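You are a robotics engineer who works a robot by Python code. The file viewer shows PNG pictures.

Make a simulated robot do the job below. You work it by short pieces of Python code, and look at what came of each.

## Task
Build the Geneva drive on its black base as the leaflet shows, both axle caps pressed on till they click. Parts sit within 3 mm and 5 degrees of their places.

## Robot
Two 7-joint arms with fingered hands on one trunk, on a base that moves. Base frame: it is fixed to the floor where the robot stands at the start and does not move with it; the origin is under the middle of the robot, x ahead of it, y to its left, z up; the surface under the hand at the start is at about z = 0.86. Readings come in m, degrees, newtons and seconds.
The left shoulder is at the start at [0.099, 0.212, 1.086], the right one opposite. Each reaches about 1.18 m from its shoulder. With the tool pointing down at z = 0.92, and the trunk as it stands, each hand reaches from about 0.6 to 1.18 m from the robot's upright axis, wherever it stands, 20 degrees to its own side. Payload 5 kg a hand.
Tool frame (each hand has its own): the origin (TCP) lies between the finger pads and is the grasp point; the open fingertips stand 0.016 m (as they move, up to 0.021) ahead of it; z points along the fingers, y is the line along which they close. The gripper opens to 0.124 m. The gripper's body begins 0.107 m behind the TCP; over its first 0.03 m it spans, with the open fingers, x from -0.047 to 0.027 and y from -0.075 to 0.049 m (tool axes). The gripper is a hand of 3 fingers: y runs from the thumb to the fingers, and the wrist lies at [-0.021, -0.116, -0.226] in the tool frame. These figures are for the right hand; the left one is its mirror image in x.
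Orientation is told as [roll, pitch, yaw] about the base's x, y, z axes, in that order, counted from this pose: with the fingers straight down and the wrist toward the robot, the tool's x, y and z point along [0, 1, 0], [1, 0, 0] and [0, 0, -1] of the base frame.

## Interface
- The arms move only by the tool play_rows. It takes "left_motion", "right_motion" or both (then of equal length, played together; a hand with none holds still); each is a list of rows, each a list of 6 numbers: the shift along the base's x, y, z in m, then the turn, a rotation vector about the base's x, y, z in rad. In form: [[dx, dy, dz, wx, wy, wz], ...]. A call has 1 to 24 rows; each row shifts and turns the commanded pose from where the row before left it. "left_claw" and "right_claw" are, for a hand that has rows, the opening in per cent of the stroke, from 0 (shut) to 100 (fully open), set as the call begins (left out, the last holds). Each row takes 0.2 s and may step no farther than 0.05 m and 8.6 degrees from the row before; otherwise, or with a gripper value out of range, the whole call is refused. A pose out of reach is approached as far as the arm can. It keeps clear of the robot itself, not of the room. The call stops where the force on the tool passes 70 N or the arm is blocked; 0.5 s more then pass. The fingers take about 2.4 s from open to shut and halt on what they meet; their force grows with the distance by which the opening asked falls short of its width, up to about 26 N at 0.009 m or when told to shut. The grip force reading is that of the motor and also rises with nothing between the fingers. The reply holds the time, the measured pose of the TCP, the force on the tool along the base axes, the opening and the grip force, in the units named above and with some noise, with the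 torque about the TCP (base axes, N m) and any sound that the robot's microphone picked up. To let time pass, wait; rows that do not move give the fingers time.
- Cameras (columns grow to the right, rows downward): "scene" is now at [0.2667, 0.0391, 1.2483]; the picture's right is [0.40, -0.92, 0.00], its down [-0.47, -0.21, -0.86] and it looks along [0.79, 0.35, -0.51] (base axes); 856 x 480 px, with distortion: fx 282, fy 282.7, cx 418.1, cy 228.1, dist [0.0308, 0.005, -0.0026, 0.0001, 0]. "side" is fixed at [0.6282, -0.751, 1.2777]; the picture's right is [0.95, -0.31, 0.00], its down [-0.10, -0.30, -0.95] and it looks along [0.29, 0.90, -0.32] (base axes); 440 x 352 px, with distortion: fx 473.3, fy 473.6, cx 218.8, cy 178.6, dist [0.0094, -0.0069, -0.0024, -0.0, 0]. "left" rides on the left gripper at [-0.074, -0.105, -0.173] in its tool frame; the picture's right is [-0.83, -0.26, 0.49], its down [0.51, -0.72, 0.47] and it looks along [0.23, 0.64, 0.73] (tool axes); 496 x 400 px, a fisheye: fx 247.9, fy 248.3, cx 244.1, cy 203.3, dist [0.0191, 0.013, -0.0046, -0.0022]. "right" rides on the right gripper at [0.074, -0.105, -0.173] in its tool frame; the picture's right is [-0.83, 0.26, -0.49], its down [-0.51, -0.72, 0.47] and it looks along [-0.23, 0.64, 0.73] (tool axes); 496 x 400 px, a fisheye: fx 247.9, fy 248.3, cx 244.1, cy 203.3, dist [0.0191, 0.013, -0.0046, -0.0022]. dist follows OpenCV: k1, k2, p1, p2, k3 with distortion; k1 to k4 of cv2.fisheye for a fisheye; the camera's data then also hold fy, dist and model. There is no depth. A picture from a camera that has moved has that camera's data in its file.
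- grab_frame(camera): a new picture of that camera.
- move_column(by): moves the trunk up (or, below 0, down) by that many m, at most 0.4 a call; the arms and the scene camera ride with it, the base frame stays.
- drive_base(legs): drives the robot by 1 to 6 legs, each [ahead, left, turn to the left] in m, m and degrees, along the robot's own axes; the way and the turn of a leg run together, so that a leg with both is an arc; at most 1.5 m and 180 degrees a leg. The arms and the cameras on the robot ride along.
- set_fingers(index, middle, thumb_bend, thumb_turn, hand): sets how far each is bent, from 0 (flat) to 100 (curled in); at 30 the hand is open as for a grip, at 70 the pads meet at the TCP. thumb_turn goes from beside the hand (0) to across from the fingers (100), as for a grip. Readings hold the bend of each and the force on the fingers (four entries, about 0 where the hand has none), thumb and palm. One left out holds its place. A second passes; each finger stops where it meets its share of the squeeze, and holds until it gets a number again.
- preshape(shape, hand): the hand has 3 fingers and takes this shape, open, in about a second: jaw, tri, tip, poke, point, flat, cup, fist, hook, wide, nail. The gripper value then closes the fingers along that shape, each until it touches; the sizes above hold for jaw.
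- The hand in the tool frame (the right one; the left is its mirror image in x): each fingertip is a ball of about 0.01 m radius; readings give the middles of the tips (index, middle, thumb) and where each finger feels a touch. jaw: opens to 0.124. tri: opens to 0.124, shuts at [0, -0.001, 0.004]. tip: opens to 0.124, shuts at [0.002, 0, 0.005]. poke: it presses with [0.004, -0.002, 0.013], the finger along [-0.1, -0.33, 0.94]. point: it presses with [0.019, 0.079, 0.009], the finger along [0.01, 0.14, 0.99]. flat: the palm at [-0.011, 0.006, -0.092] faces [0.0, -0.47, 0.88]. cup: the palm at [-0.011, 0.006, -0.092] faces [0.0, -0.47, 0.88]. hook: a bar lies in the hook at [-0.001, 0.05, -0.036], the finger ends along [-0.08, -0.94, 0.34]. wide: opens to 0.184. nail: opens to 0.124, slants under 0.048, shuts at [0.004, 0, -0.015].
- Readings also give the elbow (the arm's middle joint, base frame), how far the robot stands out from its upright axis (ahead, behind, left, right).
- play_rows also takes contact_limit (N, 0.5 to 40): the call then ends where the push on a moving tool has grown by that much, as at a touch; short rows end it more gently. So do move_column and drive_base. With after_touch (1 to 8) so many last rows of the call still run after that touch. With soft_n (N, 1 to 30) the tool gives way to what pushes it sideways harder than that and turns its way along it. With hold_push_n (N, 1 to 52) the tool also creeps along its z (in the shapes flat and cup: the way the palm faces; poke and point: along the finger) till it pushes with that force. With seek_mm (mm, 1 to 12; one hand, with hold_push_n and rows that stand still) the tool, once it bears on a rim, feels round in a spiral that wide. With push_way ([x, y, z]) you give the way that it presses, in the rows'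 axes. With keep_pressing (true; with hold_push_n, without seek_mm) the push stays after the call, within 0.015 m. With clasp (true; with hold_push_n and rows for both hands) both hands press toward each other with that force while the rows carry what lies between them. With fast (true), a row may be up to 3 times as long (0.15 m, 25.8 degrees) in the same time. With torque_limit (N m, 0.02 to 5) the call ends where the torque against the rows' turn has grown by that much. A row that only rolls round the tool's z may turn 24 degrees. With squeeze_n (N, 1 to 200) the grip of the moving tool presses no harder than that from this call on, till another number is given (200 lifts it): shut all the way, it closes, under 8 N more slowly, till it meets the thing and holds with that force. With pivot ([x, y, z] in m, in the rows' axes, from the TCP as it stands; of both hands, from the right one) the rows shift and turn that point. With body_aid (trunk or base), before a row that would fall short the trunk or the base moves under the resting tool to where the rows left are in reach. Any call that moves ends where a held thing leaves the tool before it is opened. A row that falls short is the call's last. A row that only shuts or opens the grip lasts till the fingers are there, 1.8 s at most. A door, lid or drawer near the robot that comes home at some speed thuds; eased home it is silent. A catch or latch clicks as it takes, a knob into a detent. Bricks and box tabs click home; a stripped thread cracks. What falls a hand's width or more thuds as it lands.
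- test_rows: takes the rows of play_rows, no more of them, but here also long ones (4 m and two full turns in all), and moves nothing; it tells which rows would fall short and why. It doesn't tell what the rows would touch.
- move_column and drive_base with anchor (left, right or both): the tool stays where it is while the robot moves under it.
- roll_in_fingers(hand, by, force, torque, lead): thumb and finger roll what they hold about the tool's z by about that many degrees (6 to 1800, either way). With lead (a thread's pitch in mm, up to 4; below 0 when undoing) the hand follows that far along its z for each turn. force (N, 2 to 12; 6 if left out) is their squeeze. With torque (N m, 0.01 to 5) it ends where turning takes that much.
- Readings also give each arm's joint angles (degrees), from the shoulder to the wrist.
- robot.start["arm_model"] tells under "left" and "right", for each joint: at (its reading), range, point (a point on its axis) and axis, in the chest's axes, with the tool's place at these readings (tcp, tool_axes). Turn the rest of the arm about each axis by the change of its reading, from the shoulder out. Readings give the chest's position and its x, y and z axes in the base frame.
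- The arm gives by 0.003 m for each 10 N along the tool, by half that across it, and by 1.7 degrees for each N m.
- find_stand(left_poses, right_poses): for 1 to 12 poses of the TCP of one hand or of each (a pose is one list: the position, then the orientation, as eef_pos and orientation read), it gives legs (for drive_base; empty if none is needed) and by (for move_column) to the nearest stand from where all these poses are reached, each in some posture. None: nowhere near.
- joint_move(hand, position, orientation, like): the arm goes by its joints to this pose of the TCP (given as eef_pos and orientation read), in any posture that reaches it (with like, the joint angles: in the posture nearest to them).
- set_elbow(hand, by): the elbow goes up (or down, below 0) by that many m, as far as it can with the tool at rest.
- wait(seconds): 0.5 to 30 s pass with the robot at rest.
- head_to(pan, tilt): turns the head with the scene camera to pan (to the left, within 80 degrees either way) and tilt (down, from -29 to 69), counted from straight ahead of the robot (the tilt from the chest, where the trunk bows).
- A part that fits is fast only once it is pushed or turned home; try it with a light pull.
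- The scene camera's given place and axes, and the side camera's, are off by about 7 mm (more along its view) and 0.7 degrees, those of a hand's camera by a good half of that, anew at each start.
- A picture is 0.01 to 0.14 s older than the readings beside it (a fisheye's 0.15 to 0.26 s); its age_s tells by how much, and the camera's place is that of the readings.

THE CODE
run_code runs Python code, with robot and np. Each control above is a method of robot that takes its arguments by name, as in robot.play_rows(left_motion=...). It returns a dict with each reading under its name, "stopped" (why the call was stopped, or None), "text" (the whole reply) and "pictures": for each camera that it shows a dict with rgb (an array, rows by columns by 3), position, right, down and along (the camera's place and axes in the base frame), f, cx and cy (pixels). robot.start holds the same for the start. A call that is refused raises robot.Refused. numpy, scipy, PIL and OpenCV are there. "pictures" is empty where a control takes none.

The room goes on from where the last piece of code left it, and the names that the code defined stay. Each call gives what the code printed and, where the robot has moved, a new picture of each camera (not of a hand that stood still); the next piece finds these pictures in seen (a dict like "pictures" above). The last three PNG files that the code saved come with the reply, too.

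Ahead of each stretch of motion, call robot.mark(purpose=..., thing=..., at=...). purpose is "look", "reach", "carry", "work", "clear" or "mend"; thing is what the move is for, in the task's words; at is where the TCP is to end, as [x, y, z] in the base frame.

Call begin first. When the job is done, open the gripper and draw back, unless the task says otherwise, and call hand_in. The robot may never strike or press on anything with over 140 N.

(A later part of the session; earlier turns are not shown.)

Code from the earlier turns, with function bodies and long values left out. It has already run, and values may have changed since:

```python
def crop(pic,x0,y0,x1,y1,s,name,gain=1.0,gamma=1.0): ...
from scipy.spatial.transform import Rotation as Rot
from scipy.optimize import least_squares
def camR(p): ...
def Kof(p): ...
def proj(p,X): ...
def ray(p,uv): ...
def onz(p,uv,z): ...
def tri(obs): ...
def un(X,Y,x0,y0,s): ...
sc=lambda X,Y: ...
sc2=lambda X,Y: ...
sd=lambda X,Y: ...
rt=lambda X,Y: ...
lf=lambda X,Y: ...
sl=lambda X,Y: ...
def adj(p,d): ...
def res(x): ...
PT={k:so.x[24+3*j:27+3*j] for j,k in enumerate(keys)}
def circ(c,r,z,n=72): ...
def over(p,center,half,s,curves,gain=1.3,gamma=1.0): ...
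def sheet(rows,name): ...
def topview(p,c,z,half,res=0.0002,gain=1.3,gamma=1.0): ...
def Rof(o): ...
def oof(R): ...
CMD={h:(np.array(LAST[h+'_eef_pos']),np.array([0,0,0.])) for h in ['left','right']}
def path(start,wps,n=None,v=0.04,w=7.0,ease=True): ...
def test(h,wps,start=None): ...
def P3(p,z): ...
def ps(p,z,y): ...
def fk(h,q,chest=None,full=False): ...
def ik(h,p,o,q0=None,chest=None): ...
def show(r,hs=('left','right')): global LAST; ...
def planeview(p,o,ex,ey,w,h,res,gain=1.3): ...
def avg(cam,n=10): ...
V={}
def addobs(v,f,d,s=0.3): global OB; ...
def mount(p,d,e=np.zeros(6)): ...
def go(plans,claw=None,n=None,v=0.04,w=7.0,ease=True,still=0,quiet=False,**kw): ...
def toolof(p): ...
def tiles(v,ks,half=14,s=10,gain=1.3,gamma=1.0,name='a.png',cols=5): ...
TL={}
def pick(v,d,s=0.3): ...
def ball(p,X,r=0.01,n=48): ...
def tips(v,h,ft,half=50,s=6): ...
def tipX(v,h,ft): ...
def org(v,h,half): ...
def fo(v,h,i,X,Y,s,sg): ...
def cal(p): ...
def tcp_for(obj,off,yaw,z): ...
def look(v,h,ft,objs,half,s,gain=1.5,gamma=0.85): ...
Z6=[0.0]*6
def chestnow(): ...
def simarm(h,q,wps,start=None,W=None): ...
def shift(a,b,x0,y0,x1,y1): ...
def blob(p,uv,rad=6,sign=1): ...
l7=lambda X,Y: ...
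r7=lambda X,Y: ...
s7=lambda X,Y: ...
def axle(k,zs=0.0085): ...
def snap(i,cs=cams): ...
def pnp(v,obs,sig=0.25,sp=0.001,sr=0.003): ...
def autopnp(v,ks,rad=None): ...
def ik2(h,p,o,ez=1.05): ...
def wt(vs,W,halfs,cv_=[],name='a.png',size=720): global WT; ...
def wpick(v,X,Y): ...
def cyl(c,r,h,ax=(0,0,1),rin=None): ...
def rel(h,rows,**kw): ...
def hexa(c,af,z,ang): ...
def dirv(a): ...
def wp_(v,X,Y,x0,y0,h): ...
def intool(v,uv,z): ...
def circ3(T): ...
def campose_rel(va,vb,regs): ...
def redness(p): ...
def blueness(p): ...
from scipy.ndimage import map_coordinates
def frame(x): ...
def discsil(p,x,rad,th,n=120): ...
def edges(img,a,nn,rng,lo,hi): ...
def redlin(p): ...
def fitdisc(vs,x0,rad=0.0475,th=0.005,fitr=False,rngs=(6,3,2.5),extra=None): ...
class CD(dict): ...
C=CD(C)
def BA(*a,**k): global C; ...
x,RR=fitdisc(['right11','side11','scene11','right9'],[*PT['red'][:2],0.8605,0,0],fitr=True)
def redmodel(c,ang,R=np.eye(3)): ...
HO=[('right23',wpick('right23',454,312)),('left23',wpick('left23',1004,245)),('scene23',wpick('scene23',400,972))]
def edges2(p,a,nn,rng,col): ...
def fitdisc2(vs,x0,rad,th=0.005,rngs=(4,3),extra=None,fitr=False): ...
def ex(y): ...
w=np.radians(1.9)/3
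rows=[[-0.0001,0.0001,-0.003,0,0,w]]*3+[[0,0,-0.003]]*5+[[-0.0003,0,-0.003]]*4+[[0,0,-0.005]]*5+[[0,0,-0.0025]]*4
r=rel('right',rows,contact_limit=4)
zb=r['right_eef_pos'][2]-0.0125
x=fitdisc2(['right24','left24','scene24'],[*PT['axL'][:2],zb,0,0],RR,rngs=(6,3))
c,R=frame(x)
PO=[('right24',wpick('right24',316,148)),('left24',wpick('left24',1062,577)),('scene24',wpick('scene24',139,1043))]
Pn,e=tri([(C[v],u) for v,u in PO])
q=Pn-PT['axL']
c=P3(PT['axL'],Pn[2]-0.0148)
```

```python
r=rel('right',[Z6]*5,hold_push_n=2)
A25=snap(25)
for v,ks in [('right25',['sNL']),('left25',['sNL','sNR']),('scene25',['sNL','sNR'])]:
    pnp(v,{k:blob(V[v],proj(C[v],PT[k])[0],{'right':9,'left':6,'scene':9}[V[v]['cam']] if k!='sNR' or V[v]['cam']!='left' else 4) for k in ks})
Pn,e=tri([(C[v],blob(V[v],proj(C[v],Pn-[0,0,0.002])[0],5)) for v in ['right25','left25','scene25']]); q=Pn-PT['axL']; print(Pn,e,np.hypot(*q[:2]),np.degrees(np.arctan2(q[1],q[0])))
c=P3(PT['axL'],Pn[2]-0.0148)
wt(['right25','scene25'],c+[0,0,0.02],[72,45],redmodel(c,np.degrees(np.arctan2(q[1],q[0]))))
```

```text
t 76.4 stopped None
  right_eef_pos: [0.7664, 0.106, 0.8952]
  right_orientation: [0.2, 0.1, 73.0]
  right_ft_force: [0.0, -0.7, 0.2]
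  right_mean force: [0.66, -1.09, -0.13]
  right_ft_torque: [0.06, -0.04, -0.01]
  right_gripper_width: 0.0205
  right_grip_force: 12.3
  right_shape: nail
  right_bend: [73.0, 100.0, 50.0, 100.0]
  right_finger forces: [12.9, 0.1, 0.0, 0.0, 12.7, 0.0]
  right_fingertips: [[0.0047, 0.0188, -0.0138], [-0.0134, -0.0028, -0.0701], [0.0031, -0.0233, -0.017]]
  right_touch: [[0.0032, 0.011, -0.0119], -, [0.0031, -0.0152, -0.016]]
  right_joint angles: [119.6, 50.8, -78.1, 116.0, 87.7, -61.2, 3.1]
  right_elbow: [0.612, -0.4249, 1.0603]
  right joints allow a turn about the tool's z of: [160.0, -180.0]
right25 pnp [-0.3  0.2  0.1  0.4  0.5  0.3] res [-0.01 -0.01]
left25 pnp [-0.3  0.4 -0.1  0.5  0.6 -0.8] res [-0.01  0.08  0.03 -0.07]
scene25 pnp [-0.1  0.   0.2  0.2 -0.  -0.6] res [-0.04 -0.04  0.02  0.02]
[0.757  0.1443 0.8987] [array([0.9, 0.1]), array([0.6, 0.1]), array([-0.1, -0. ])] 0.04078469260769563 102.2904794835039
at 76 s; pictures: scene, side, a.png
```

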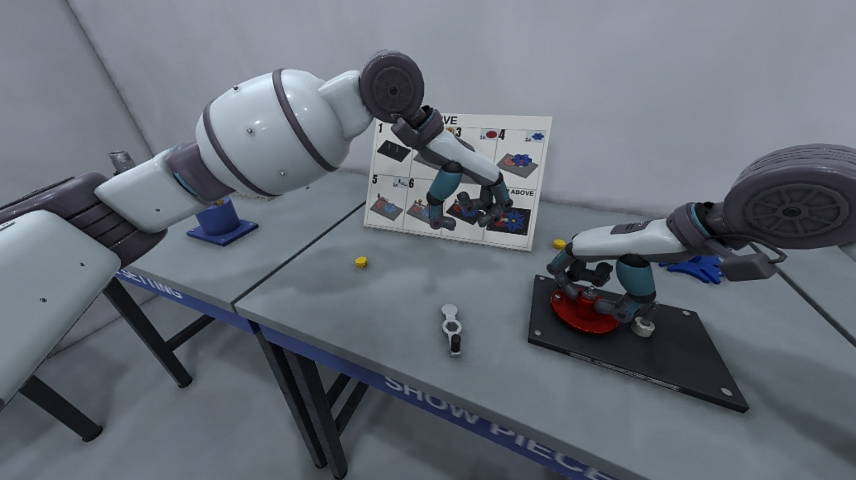

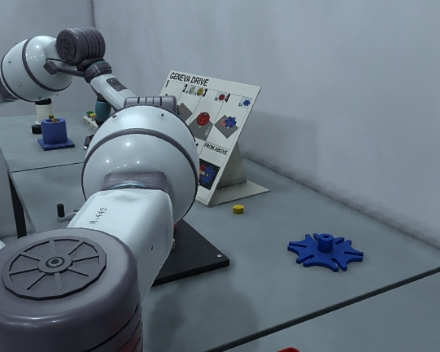

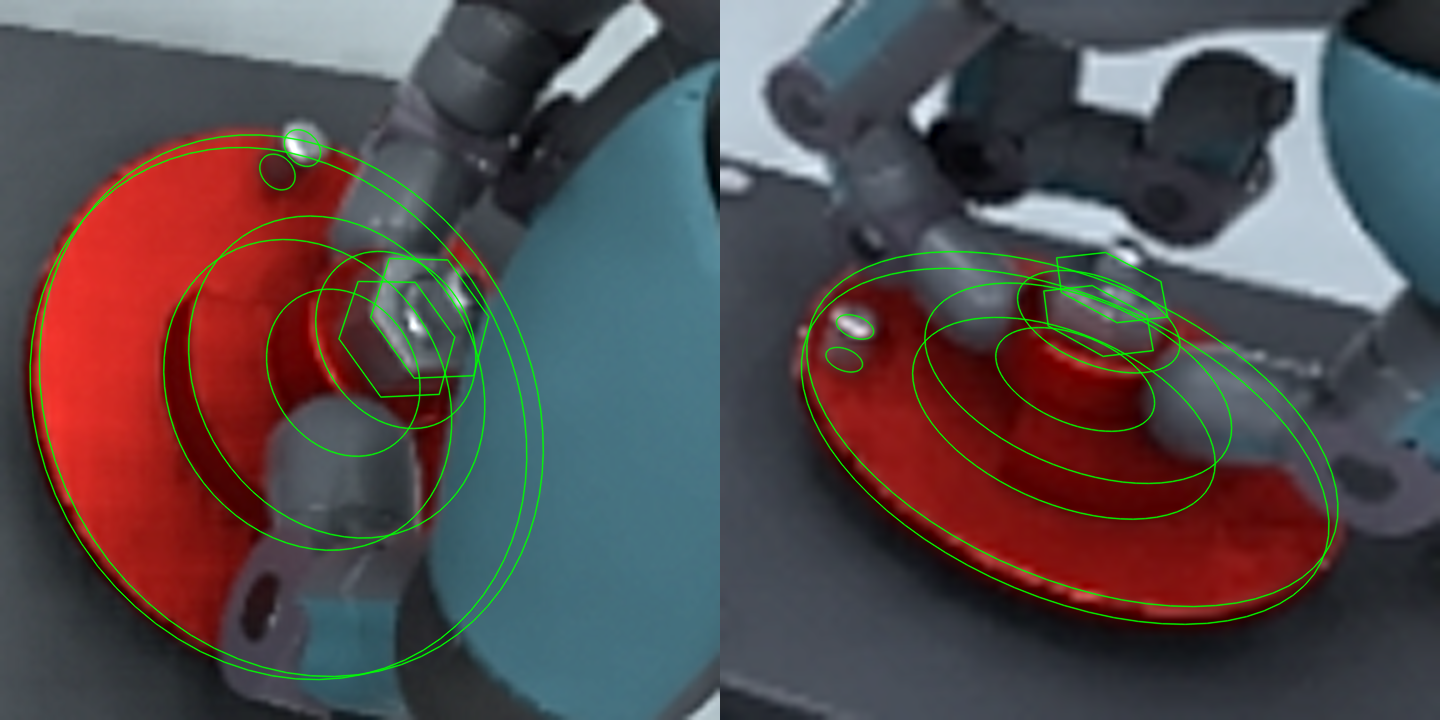

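```python
def starprof(w=0.004,rc=0.028,Ro=0.0695):
    P=[];N=[];K=[]
    for k in range(6):
        Rz=Rot.from_euler('z',60*k,degrees=True).as_matrix()
        for s in(1,-1):
            for rr in np.linspace(0.042,0.066,7): P.append(Rz@[rr,s*w,0]); N.append(Rz@[0,-s,0]); K.append(0)
            a=s*np.radians(5.6); P.append(Rz@(Ro*np.array([np.cos(a),np.sin(a),0]))); N.append(Rz@[np.cos(a),np.sin(a),0]); K.append(2)
        for t in np.linspace(-48,48,17):
            u=dirv(210+t); P.append(Rz@(0.0802*dirv(30)+rc*u)); N.append(Rz@(-u)); K.append(1)
    return np.array(P),np.array(N),np.array(K)
def starpose(y): return np.array(y[:3]),Rot.from_rotvec([y[3],y[4],0]).as_matrix()@Rot.from_euler('z',y[5]).as_matrix()
def starsil(p,y,prof,th):
    c,R=starpose(y); P,N,K=prof; X=P@R.T+c; n=N@R.T; up=R[:,2]
    near=((p['position']-X)*n).sum(1)>0; X=X+np.where(near,0,th)[:,None]*up
    a=proj(p,X); d=proj(p,X+np.cross(up,n)*1e-4)-a; nn=np.c_[d[:,1],-d[:,0]]; nn/=np.linalg.norm(nn,axis=1)[:,None]
    o=proj(p,X+n*1e-4)-a; nn*=np.sign((nn*o).sum(1))[:,None]; return a,nn
def edges3(p,a,nn,rng):
    f=p['f32']; L=np.log((f[...,2]+15)/(0.5*(f[...,0]+f[...,1])+15)); Lb=f[...,2]-0.5*(f[...,0]+f[...,1])
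    s=np.arange(-rng,rng+.01,0.1); P=a[:,None,:]+s[None,:,None]*nn[:,None,:]
    w=map_coordinates(L,[P[...,1],P[...,0]],order=1,mode='nearest'); out=[]
    g_=map_coordinates(0.5*(f[...,0]+f[...,1]),[P[...,1],P[...,0]],order=3,mode='nearest'); b_=map_coordinates(Lb,[P[...,1],P[...,0]],order=3,mode='nearest')
    for i in range(len(a)):
        if w[i,:5].mean()<0.45 or w[i,-5:].mean()>0.22: continue
        v=g_[i]-b_[i]*0.5; g=np.gradient(v); k=np.argmax(g)
        if 6<k<len(s)-7:
            gg=np.clip(g[k-6:k+7]-0.4*g[k],0,None); out.append((i,(gg*s[k-6:k+7]).sum()/gg.sum()))
    return out
SP=dict(w=0.004,rc=0.028,Ro=0.0695); STH=0.006
def fitstar(vs,y0,rngs=(4,2.5,2),extra=None,shape=False,fixtilt=False):
    y=np.array(y0,float); sh=np.array([SP['w'],SP['rc'],SP['Ro'],STH])
    for rng in rngs:
        D=[]
        for v in vs:
            a,nn=starsil(C[v],y,starprof(*sh[:3]),sh[3]); e=edges3(V[v],a,nn,rng)
            if e: i=[k for k,_ in e]; D.append((v,i,a[i]+np.array([s for _,s in e])[:,None]*nn[i]))
        pf=starprof(*sh[:3])
        def f(z):
            rr=[]; pr=starprof(*z[6:9]) if shape else pf
            for v,i,q in D:
                a,nn=starsil(C[v],z[:6],pr,z[9] if shape else sh[3]); rr.append(((a[i]-q)*nn[i]).sum(1))
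            if extra: rr.append(extra(z[:6]))
            if fixtilt: rr.append(z[3:5]*5000)
            return np.concatenate(rr)
        s=least_squares(f,np.r_[y,sh] if shape else y,x_scale=[.001]*3+[.02]*3+([.001]*4 if shape else []),loss='soft_l1',f_scale=0.3); y=s.x[:6]
        if shape: sh=s.x[6:]
    print([(v,len(i)) for v,i,q in D],'med',np.round(np.median(np.abs(s.fun)),2),'c',y[:3],'tilt,yaw',np.degrees(y[3:6]),sh if shape else ''); return y,sh
def starcurves(y):
    c,R=starpose(y); out=[]; w,rc,Ro=SP['w'],SP['rc'],SP['Ro']
    for k in range(6):
        Rz=R@Rot.from_euler('z',60*k,degrees=True).as_matrix()
        out.append(np.array([[0.069,w,STH],[0.038,w,STH],[0.038,-w,STH],[0.069,-w,STH]])@Rz.T+c)
        out.append(np.array([0.0802*dirv(30)+rc*dirv(210+t)+[0,0,STH] for t in np.linspace(-57,57,20)])@Rz.T+c)
    return out+cyl(c+R[:,2]*0.034,0.0155,0,R[:,2],0.0055)
y0=[*PT['star'][:2],0.8603,0,0,np.radians(24.5)]
ys,sh=fitstar(['right11','scene3','side0','scene9'],y0,shape=True)
SP=dict(w=sh[0],rc=sh[1],Ro=sh[2]); STH=sh[3]
for v in ['right11','right13','right18','scene3','side0']: fitstar([v],ys,fixtilt=True,extra=lambda z:np.array([(z[2]-ys[2])*1e4]))
wt(['right11','scene3'],ys[:3],[72,60],starcurves(ys))
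```

```text
[('right11', 167), ('scene3', 89), ('side0', 84), ('scene9', 18)] med 0.1 c [ 1.0617 -0.0556  0.8597] tilt,yaw [ 0.0198 -0.1462 23.614 ] [0.0048 0.0282 0.069  0.008 ]
[('right11', 166)] med 0.1 c [ 1.0617 -0.0557  0.8597] tilt,yaw [-0.     -0.0002 23.5695] 
[('right13', 162)] med 0.1 c [ 1.059  -0.0564  0.8597] tilt,yaw [-0.     -0.0003 23.7193] 
[('right18', 166)] med 0.11 c [ 1.0613 -0.0558  0.8598] tilt,yaw [-0.     -0.0004 23.7679] 
[('scene3', 90)] med 0.1 c [ 1.0611 -0.0555  0.8597] tilt,yaw [-0.     -0.0001 23.6699] 
[('side0', 88)] med 0.08 c [ 1.0616 -0.0553  0.8597] tilt,yaw [ 0.0002 -0.     23.9017]
at 76 s; pictures: a.png
```

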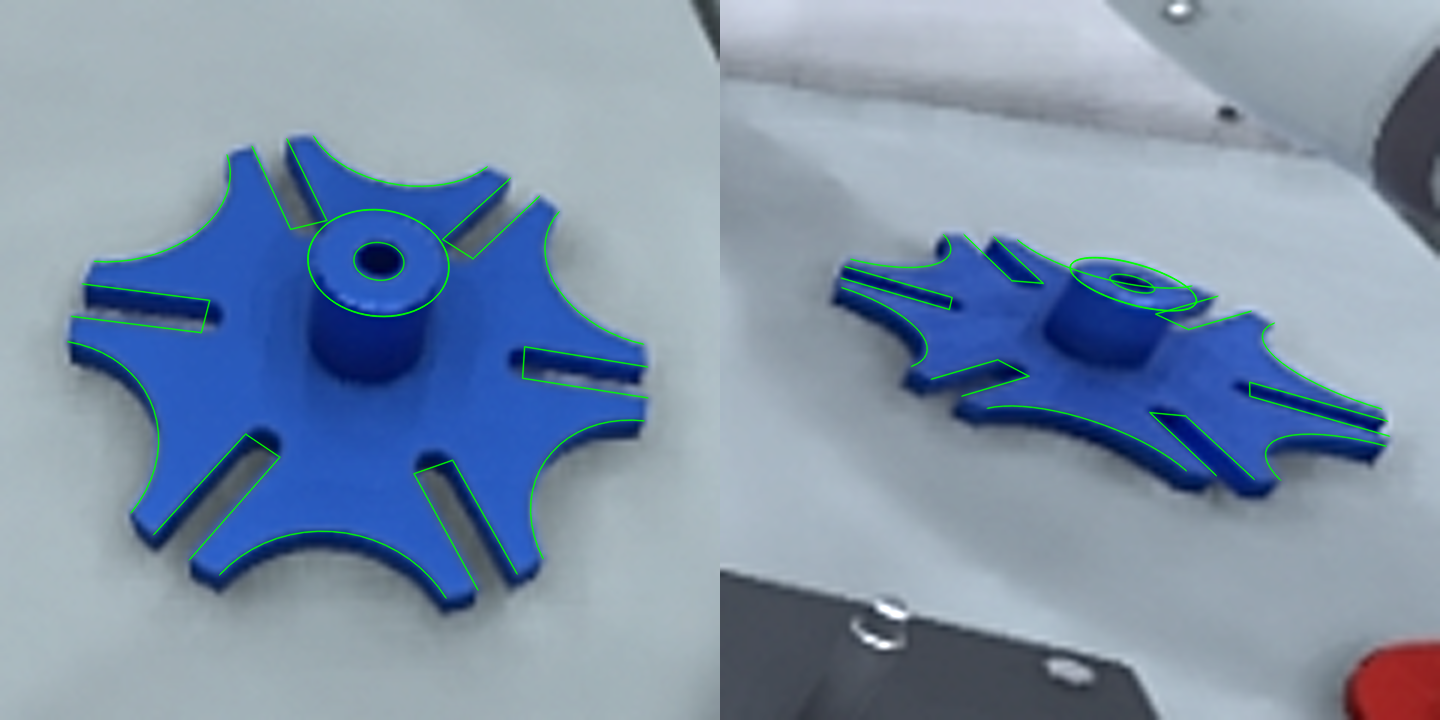

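```python
CMD['right']=(np.array([0.7666,0.1056,0.894]),np.array([0,0,73.3]))
SC=np.r_[ys[:2],0.8597]; YS=47.5
th=tcp_for(SC,(-0.001,0.0),YS,0.925)
t=test('right',[(CMD['right'][0]+[0,0,0.06],[0,0,73.3]),(th+[0,0,0.04],[0,0,YS]),(th-[0,0,0.04],[0,0,YS]),(th+[0,0,0.07],[0,0,YS]),(P3(PT['axR'],0.99),[0,0,35]),(P3(PT['axR'],0.915),[0,0,35])])
if 'short' not in t['text']:
    robot.mark(purpose='clear',thing='red driver wheel',at=[0.7666,0.1056,0.95])
    r=rel('right',[Z6,[0,0,0.001],[0,0,0.004],[0,0,0.012],[0,0,0.018],[0,0,0.02]],right_claw=36)
    robot.mark(purpose='reach',thing='blue star wheel',at=(th-[0,0,0.038]).tolist())
    r=go({'right':[(np.array([0.80,0.087,0.972]),[0,0,70]),(th+[0,0,0.04],[0,0,YS])]},quiet=True)
    r=robot.preshape(shape='jaw',hand='right'); show(r,())
    r=go({'right':[(th,[0,0,YS])]},n=7,claw={'right':38},still=3)
    A26=snap(26)
    print(toolof(A26['right'])[0],CMD['right'])
    y,_=fitstar(['right26'],ys,fixtilt=True,extra=lambda z:np.array([(z[2]-ys[2])*1e3]))
    P,R=toolof(V['right26']); print(R.T@(y[:3]-P))
    wt(['right26','scene26'],ys[:3],[90,60],starcurves(y))
```

```text
right every row is in reach
right fingertips at the last pose, as now bent (base frame): [[0.794, 0.041, 0.929], [0.786, 0.014, 0.986], [0.761, 0.016, 0.933]]
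t 79.1 stopped None
  right_eef_pos: [0.7645, 0.1088, 0.9499]
  right_orientation: [0.1, 0.1, 72.9]
  right_ft_force: [0.2, 0.0, 0.2]
  right_ft_torque: [0.0, 0.01, -0.01]
  right_gripper_width: 0.0444
  right_grip_force: 0.0
  right_shape: nail
  right_bend: [66.0, 93.0, 47.0, 100.0]
  right_finger forces: [0.0, 0.0, 0.0, 0.0, 0.1, 0.0]
  right_fingertips: [[0.0026, 0.0314, -0.0152], [-0.0126, -0.0036, -0.0564], [0.002, -0.0339, -0.0168]]
  right_joint angles: [122.8, 49.7, -75.1, 115.2, 91.2, -65.5, 3.9]
  right_elbow: [0.6141, -0.4183, 1.0805]
  right joints allow a turn about the tool's z of: [180.0, -180.0]
t 82.0 stopped None
  right joints allow a turn about the tool's z of: [170.0, -70.0]
t 82.9 stopped None
t 85.4 stopped None
  right_eef_pos: [1.0611, -0.0542, 0.9254]
  right_orientation: [0.1, 0.0, 47.4]
  right_ft_force: [-0.2, -0.8, -0.1]
  right_mean force: [0.0, -0.07, -0.03]
  right_ft_torque: [0.0, 0.0, 0.0]
  right_gripper_width: 0.0464
  right_grip_force: 0.0
  right_shape: jaw
  right_bend: [55.0, 55.0, 55.0, 100.0]
  right_finger forces: [0.1, 0.1, 0.1, 0.1, 0.1, 0.0]
  right_fingertips: [[0.0079, 0.0335, 0.0047], [-0.0156, 0.0329, 0.0046], [0.0, -0.034, 0.0044]]
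  right_joint angles: [122.3, 46.2, -76.0, 74.0, 90.8, -63.7, -10.4]
  right_elbow: [0.6324, -0.3937, 1.0763]
  right joints allow a turn about the tool's z of: [170.0, -70.0]
[ 1.0613 -0.0551  0.9272] (array([ 1.0609, -0.0549,  0.925 ]), array([ 0. ,  0. , 47.5]))
[('right26', 149)] med 0.19 c [ 1.0613 -0.0552  0.8611] tilt,yaw [ 0.     -0.     23.7459] 
[-0.0002 -0.      0.0661]
at 85 s; pictures: scene, right, side, a.png
```

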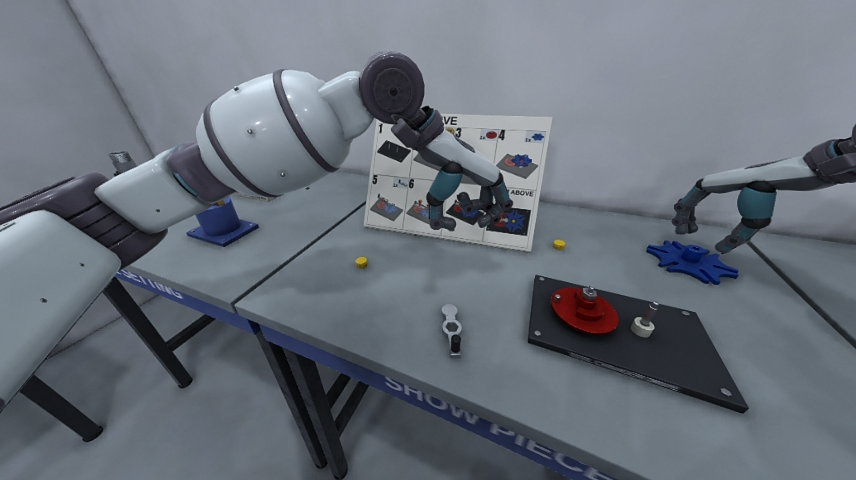

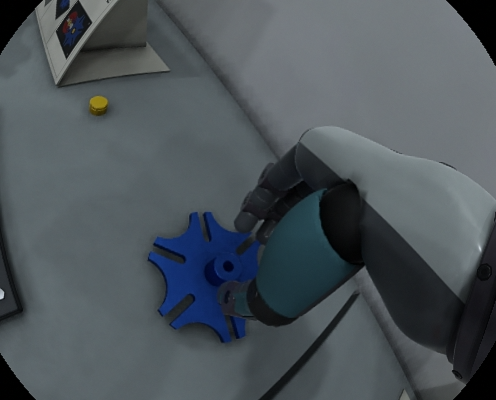

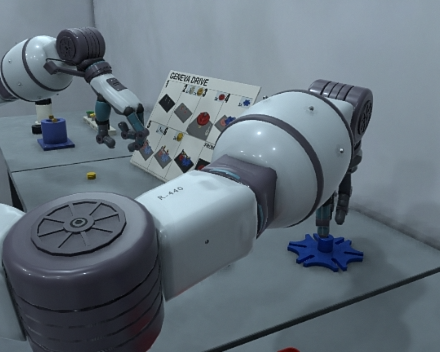

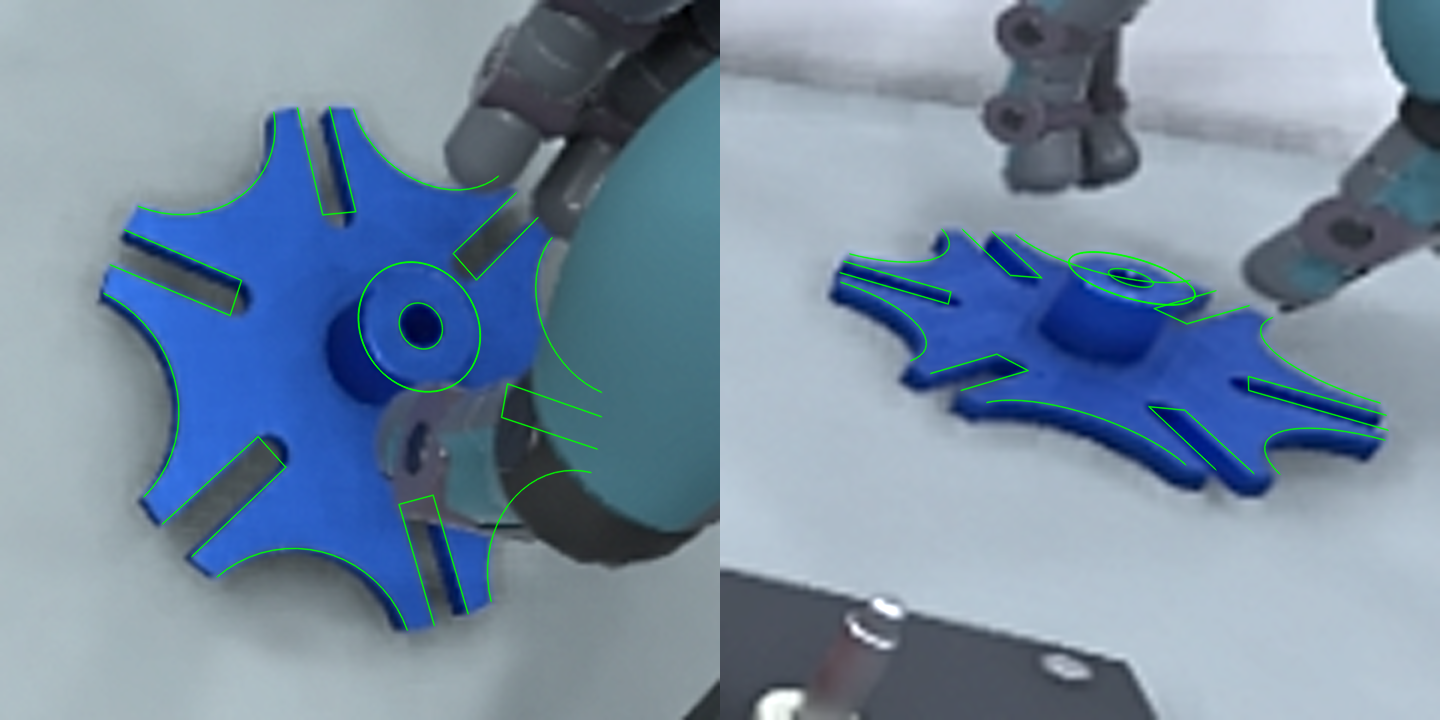

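```python
rows=[[0,0,-0.005]]*6+[[0,0,-0.004],[0,0,-0.0025],[0,0,-0.0015]]
r=rel('right',rows,contact_limit=3)
if not r['stopped']:
    r=rel('right',[Z6]*8,right_claw=0,squeeze_n=16)
    try: print(circ3(r['right_touch']))
    except Exception as ex: print(ex)
A27=snap(27)
y,_=fitstar(['right27'],ys,fixtilt=True,extra=lambda z:np.array([(z[2]-ys[2])*1e3]))
P,R=toolof(V['right27']); print(R.T@(y[:3]-P))
wt(['right27','scene27'],ys[:3],[120,60],starcurves(y))
```

```text
t 87.7 stopped None
  right_eef_pos: [1.0605, -0.0539, 0.8887]
  right_orientation: [0.1, 0.0, 47.4]
  right_ft_force: [-0.5, -0.9, -0.1]
  right_ft_torque: [0.02, 0.0, -0.01]
  right_gripper_width: 0.0469
  right_grip_force: 0.0
  right_shape: jaw
  right_bend: [55.0, 55.0, 55.0, 100.0]
  right_finger forces: [0.0, 0.0, 0.0, 0.0, 0.0, 0.0]
  right_fingertips: [[0.0079, 0.0335, 0.0047], [-0.0156, 0.0329, 0.0046], [0.0, -0.034, 0.0044]]
  right_joint angles: [119.3, 46.4, -75.8, 74.5, 89.5, -61.3, -10.6]
  right_elbow: [0.6299, -0.3958, 1.055]
  right joints allow a turn about the tool's z of: [170.0, -70.0]
t 90.4 stopped None
  right_eef_pos: [1.0605, -0.0541, 0.8888]
  right_orientation: [0.1, 0.0, 47.2]
  right_ft_force: [0.4, -0.6, 0.0]
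  right_mean force: [0.0, -0.14, -0.06]
  right_ft_torque: [0.01, -0.02, 0.0]
  right_gripper_width: 0.0174
  right_grip_force: 11.2
  right_shape: jaw
  right_bend: [64.0, 67.0, 63.0, 100.0]
  right_finger forces: [6.1, 3.8, 0.0, 0.1, 9.7, 0.0]
  right_fingertips: [[0.0089, 0.0181, 0.005], [-0.0143, 0.0153, 0.0042], [0.0007, -0.0219, 0.0052]]
  right_touch: [[0.0057, 0.0121, 0.0051], [-0.0099, 0.0085, 0.0043], [-0.0016, -0.014, 0.0039]]
  right_joint angles: [119.3, 46.4, -75.8, 74.5, 89.5, -61.3, -10.6]
  right_elbow: [0.6299, -0.3958, 1.055]
  right joints allow a turn about the tool's z of: [170.0, -70.0]
(array([ 0.0004, -0.0005]), np.float64(0.013660159479644357))
[('right27', 114)] med 0.11 c [ 1.0605 -0.0552  0.8586] tilt,yaw [-0.     -0.     24.3742] 
[-0.0005 -0.0004  0.0287]
at 90 s; pictures: scene, right, side, a.png
```

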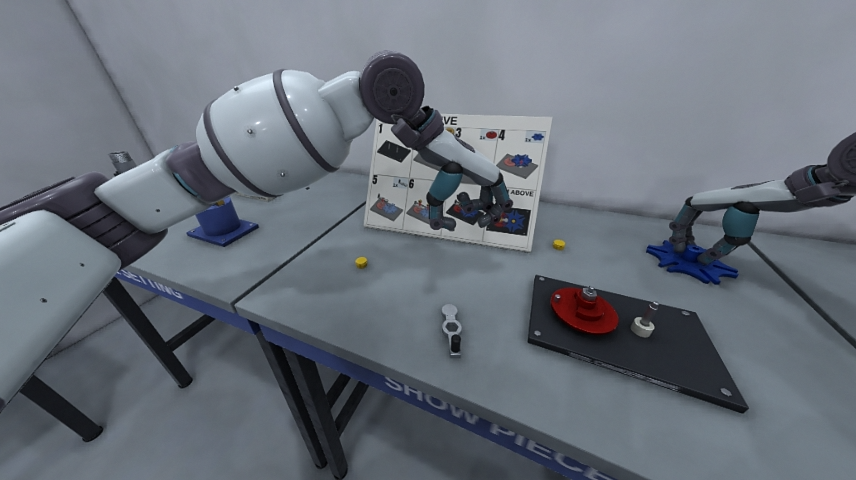

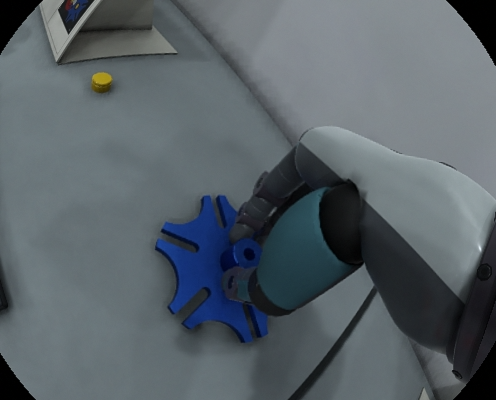

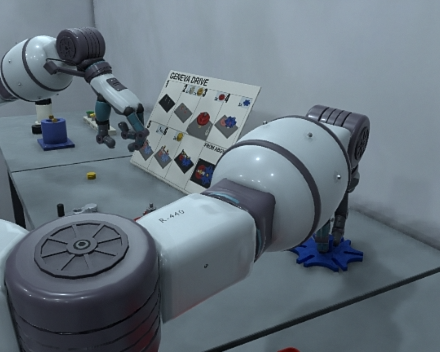

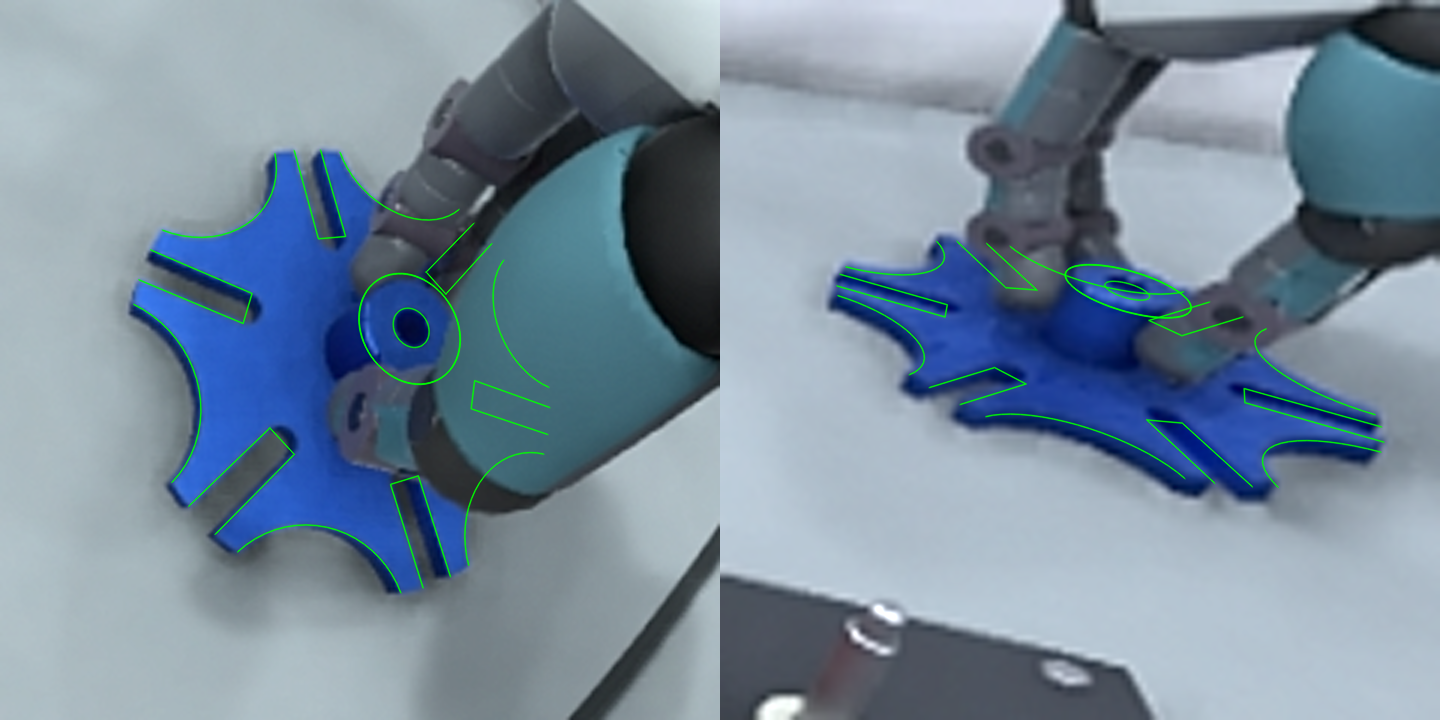

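```python
YS1=34.3
th=tcp_for(PT['axR'],(0.0,-0.0005),YS1,0.976)+[-0.002,-0.001,0]
robot.mark(purpose='carry',thing='blue star wheel',at=[float(th[0]),float(th[1]),0.918])
r=rel('right',[Z6,[0,0,0.003],[0,0,0.007],[0,0,0.010]])
if not r['stopped']:
    r=go({'right':[(np.array([1.03,-0.046,0.97]),[0,0,46]),(np.array([0.83,0.011,0.995]),[0,0,36]),(th,[0,0,YS1])]},v=0.03,still=3)
    A28=snap(28)
    print(CMD['right'],toolof(A28['right'])[0])
    tiles('right28',['sFL','sFR','sNL','sNR','axL','crankhole','cap1'],name='a.png',gain=1.6)
    tiles('left28',['sFL','sFR','sNL','sNR','axL','axR','crankhole'],name='b.png',gain=1.6)
    tiles('scene28',['sFL','sFR','sNL','sNR','axL','axR','crankhole'],name='c.png',gain=1.6)
```

```text
t 91.7 stopped None
  right_eef_pos: [1.0607, -0.0548, 0.9079]
  right_orientation: [0.2, 0.0, 47.3]
  right_ft_force: [-0.6, 0.3, -1.9]
  right_ft_torque: [-0.01, 0.02, 0.02]
  right_gripper_width: 0.0174
  right_grip_force: 16.5
  right_shape: jaw
  right_bend: [65.0, 67.0, 63.0, 100.0]
  right_finger forces: [10.2, 5.0, 0.1, 0.1, 13.7, 0.0]
  right_fingertips: [[0.0078, 0.0182, 0.0052], [-0.0154, 0.0147, 0.0046], [0.0003, -0.0217, 0.0042]]
  right_touch: [[0.0067, 0.0119, 0.0052], [-0.0113, 0.0089, 0.0052], [-0.0013, -0.0136, 0.0047]]
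  right_joint angles: [121.2, 46.3, -76.4, 74.2, 90.5, -62.3, -10.5]
  right_elbow: [0.6315, -0.3925, 1.0687]
  right joints allow a turn about the tool's z of: [170.0, -70.0]
t 95.5 stopped None
  right_eef_pos: [0.7798, 0.0243, 0.9747]
  right_orientation: [0.3, 0.1, 34.0]
  right_ft_force: [-0.3, -0.4, -1.7]
  right_mean force: [-0.25, -0.36, -2.56]
  right_ft_torque: [0.02, 0.01, -0.02]
  right_gripper_width: 0.0171
  right_grip_force: 16.2
  right_shape: jaw
  right_bend: [65.0, 67.0, 63.0, 100.0]
  right_finger forces: [9.8, 5.5, 0.0, 0.1, 13.6, 0.0]
  right_fingertips: [[0.0078, 0.0182, 0.0052], [-0.016, 0.0148, 0.0047], [0.0003, -0.0217, 0.0042]]
  right_touch: [[0.0046, 0.0123, 0.0054], [-0.0108, 0.0096, 0.0044], [-0.0011, -0.0136, 0.0043]]
  right_joint angles: [129.6, 58.4, -78.6, 124.1, 74.4, -73.7, 45.0]
  right_elbow: [0.572, -0.4756, 1.1109]
  right joints allow a turn about the tool's z of: [140.0, -210.0]
(array([0.7799, 0.0252, 0.976 ]), array([ 0. ,  0. , 34.3])) [0.7813 0.0241 0.9753]
at 96 s; pictures: scene, right, side, a.png, b.png, c.png
```

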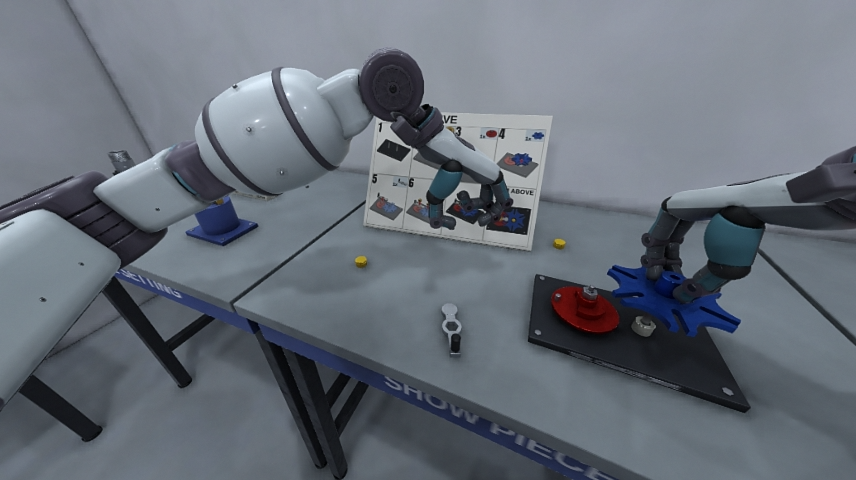

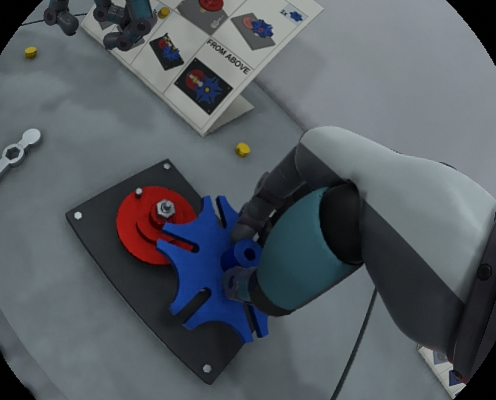

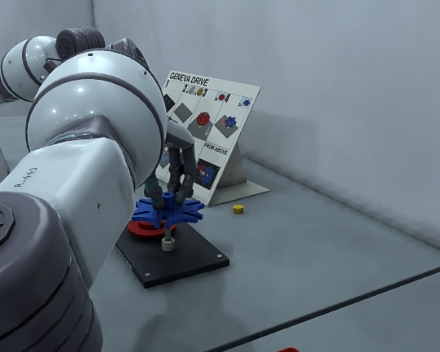

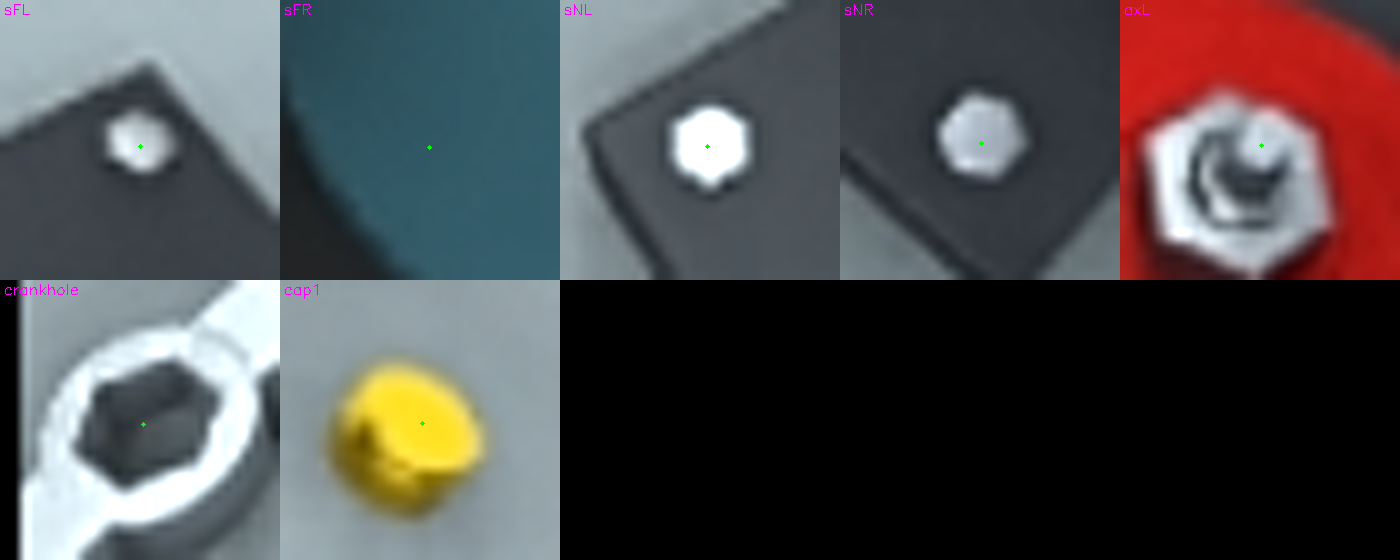

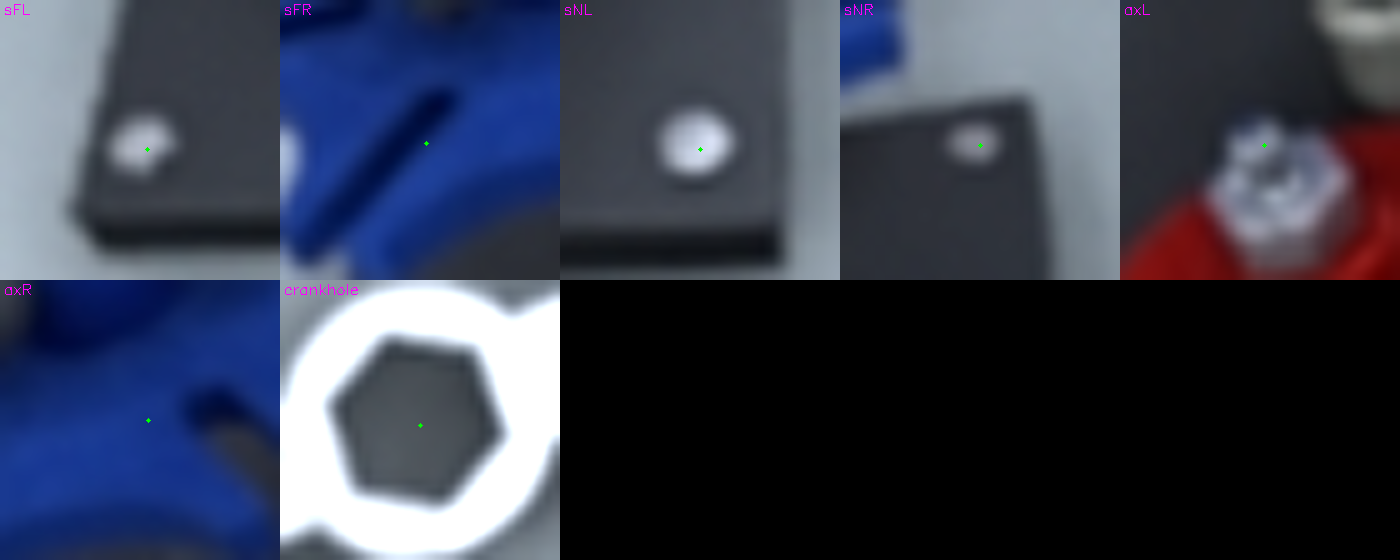

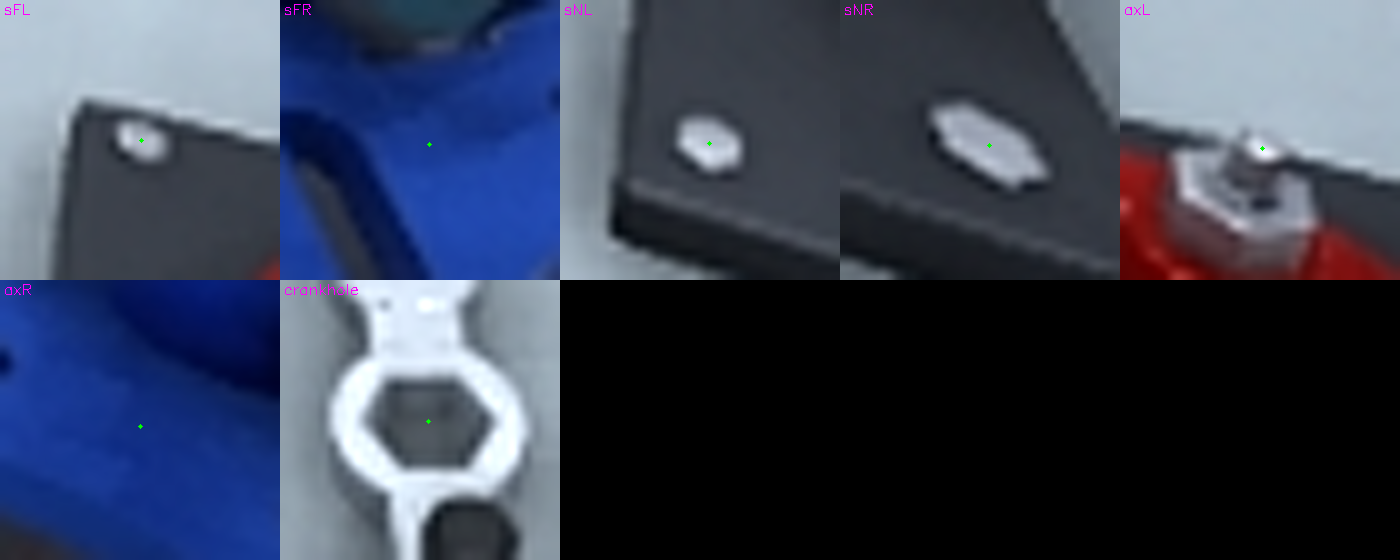

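```python
def ppnp(v,d,**k): return pnp(v,{n:un(X-TL[v][n][3],Y-TL[v][n][4],*TL[v][n][:3]) for n,(X,Y) in d.items()},**k)
ppnp('right28',dict(sFL=(139,141),sNL=(710,145),sNR=(982,135),axL=(1263,135),crankhole=(147,423),cap1=(424,419)))
ppnp('left28',dict(sFL=(141,144),sNL=(696,142),sNR=(974,143),crankhole=(417,421)))
ppnp('scene28',dict(sFL=(141,140),sNL=(709,143),sNR=(988,145),axL=(1263,148),crankhole=(429,422)))
y0=[*PT['axR'][:2],0.946,0,0,np.radians(11.25)]
y,_=fitstar(['right28','left28','scene28','side28'],y0,rngs=(5,3,2.5))
print('off',y[:3]-PT['axR'])
for vs in (['right28'],['scene28'],['left28','side28']):
    yy,_=fitstar(vs,y,rngs=(2.5,2.5),extra=lambda z:np.r_[(z[2]-y[2])*3e3,(z[3:5]-y[3:5])*300]); print('   ',yy[:3]-PT['axR'])
Pn,e=tri([(C[v],blob(V[v],proj(C[v],Pn)[0],5)) for v in ['right28','left28','scene28']]); q=Pn-PT['axL']; print('pin',Pn,e,np.hypot(*q[:2]),np.degrees(np.arctan2(q[1],q[0])))
wt(['right28','left28','scene28','side28'],y[:3]+[0,0,0.01],[120,60,90,45],starcurves(y))
```

```text
right28 pnp [-0.2 -0.8  0.1  1.   1.5 -0.9] res [ 0.17  0.04 -0.04 -0.32  0.09  0.01 -0.05  0.32 -0.06 -0.02 -0.13 -0.06]
left28 pnp [-0.1  0.3 -0.6  0.1  1.3 -0.9] res [ 0.06  0.09 -0.1   0.19  0.1  -0.17 -0.01 -0.11]
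scene28 pnp [-0.1  0.2  0.2 -0.2  0.  -0.2] res [ 0.04 -0.    0.04 -0.01  0.05  0.02 -0.14  0.01 -0.02 -0.04]
[('right28', 120), ('left28', 89), ('scene28', 81), ('side28', 74)] med 0.24 c [0.7813 0.0226 0.946 ] tilt,yaw [ 0.0041  0.9547 11.3769] 
off [-0.0001 -0.0033  0.0126]
[('right28', 125)] med 0.41 c [0.7813 0.0224 0.9458] tilt,yaw [ 0.0369  0.9731 11.4265] 
    [-0.0002 -0.0035  0.0125]
[('scene28', 80)] med 0.1 c [0.7814 0.0227 0.946 ] tilt,yaw [ 0.0116  0.9394 11.1757] 
    [-0.0001 -0.0032  0.0127]
[('left28', 83), ('side28', 76)] med 0.19 c [0.7815 0.0229 0.946 ] tilt,yaw [ 0.0453  0.9997 11.2179] 
    [ 0.     -0.0029  0.0127]
pin [0.7577 0.1441 0.8996] [array([ 0.2, -0.1]), array([0.2, 0.1]), array([-0. , -0.1])] 0.04038722792332309 101.42836878068859
at 96 s; pictures: a.png
```

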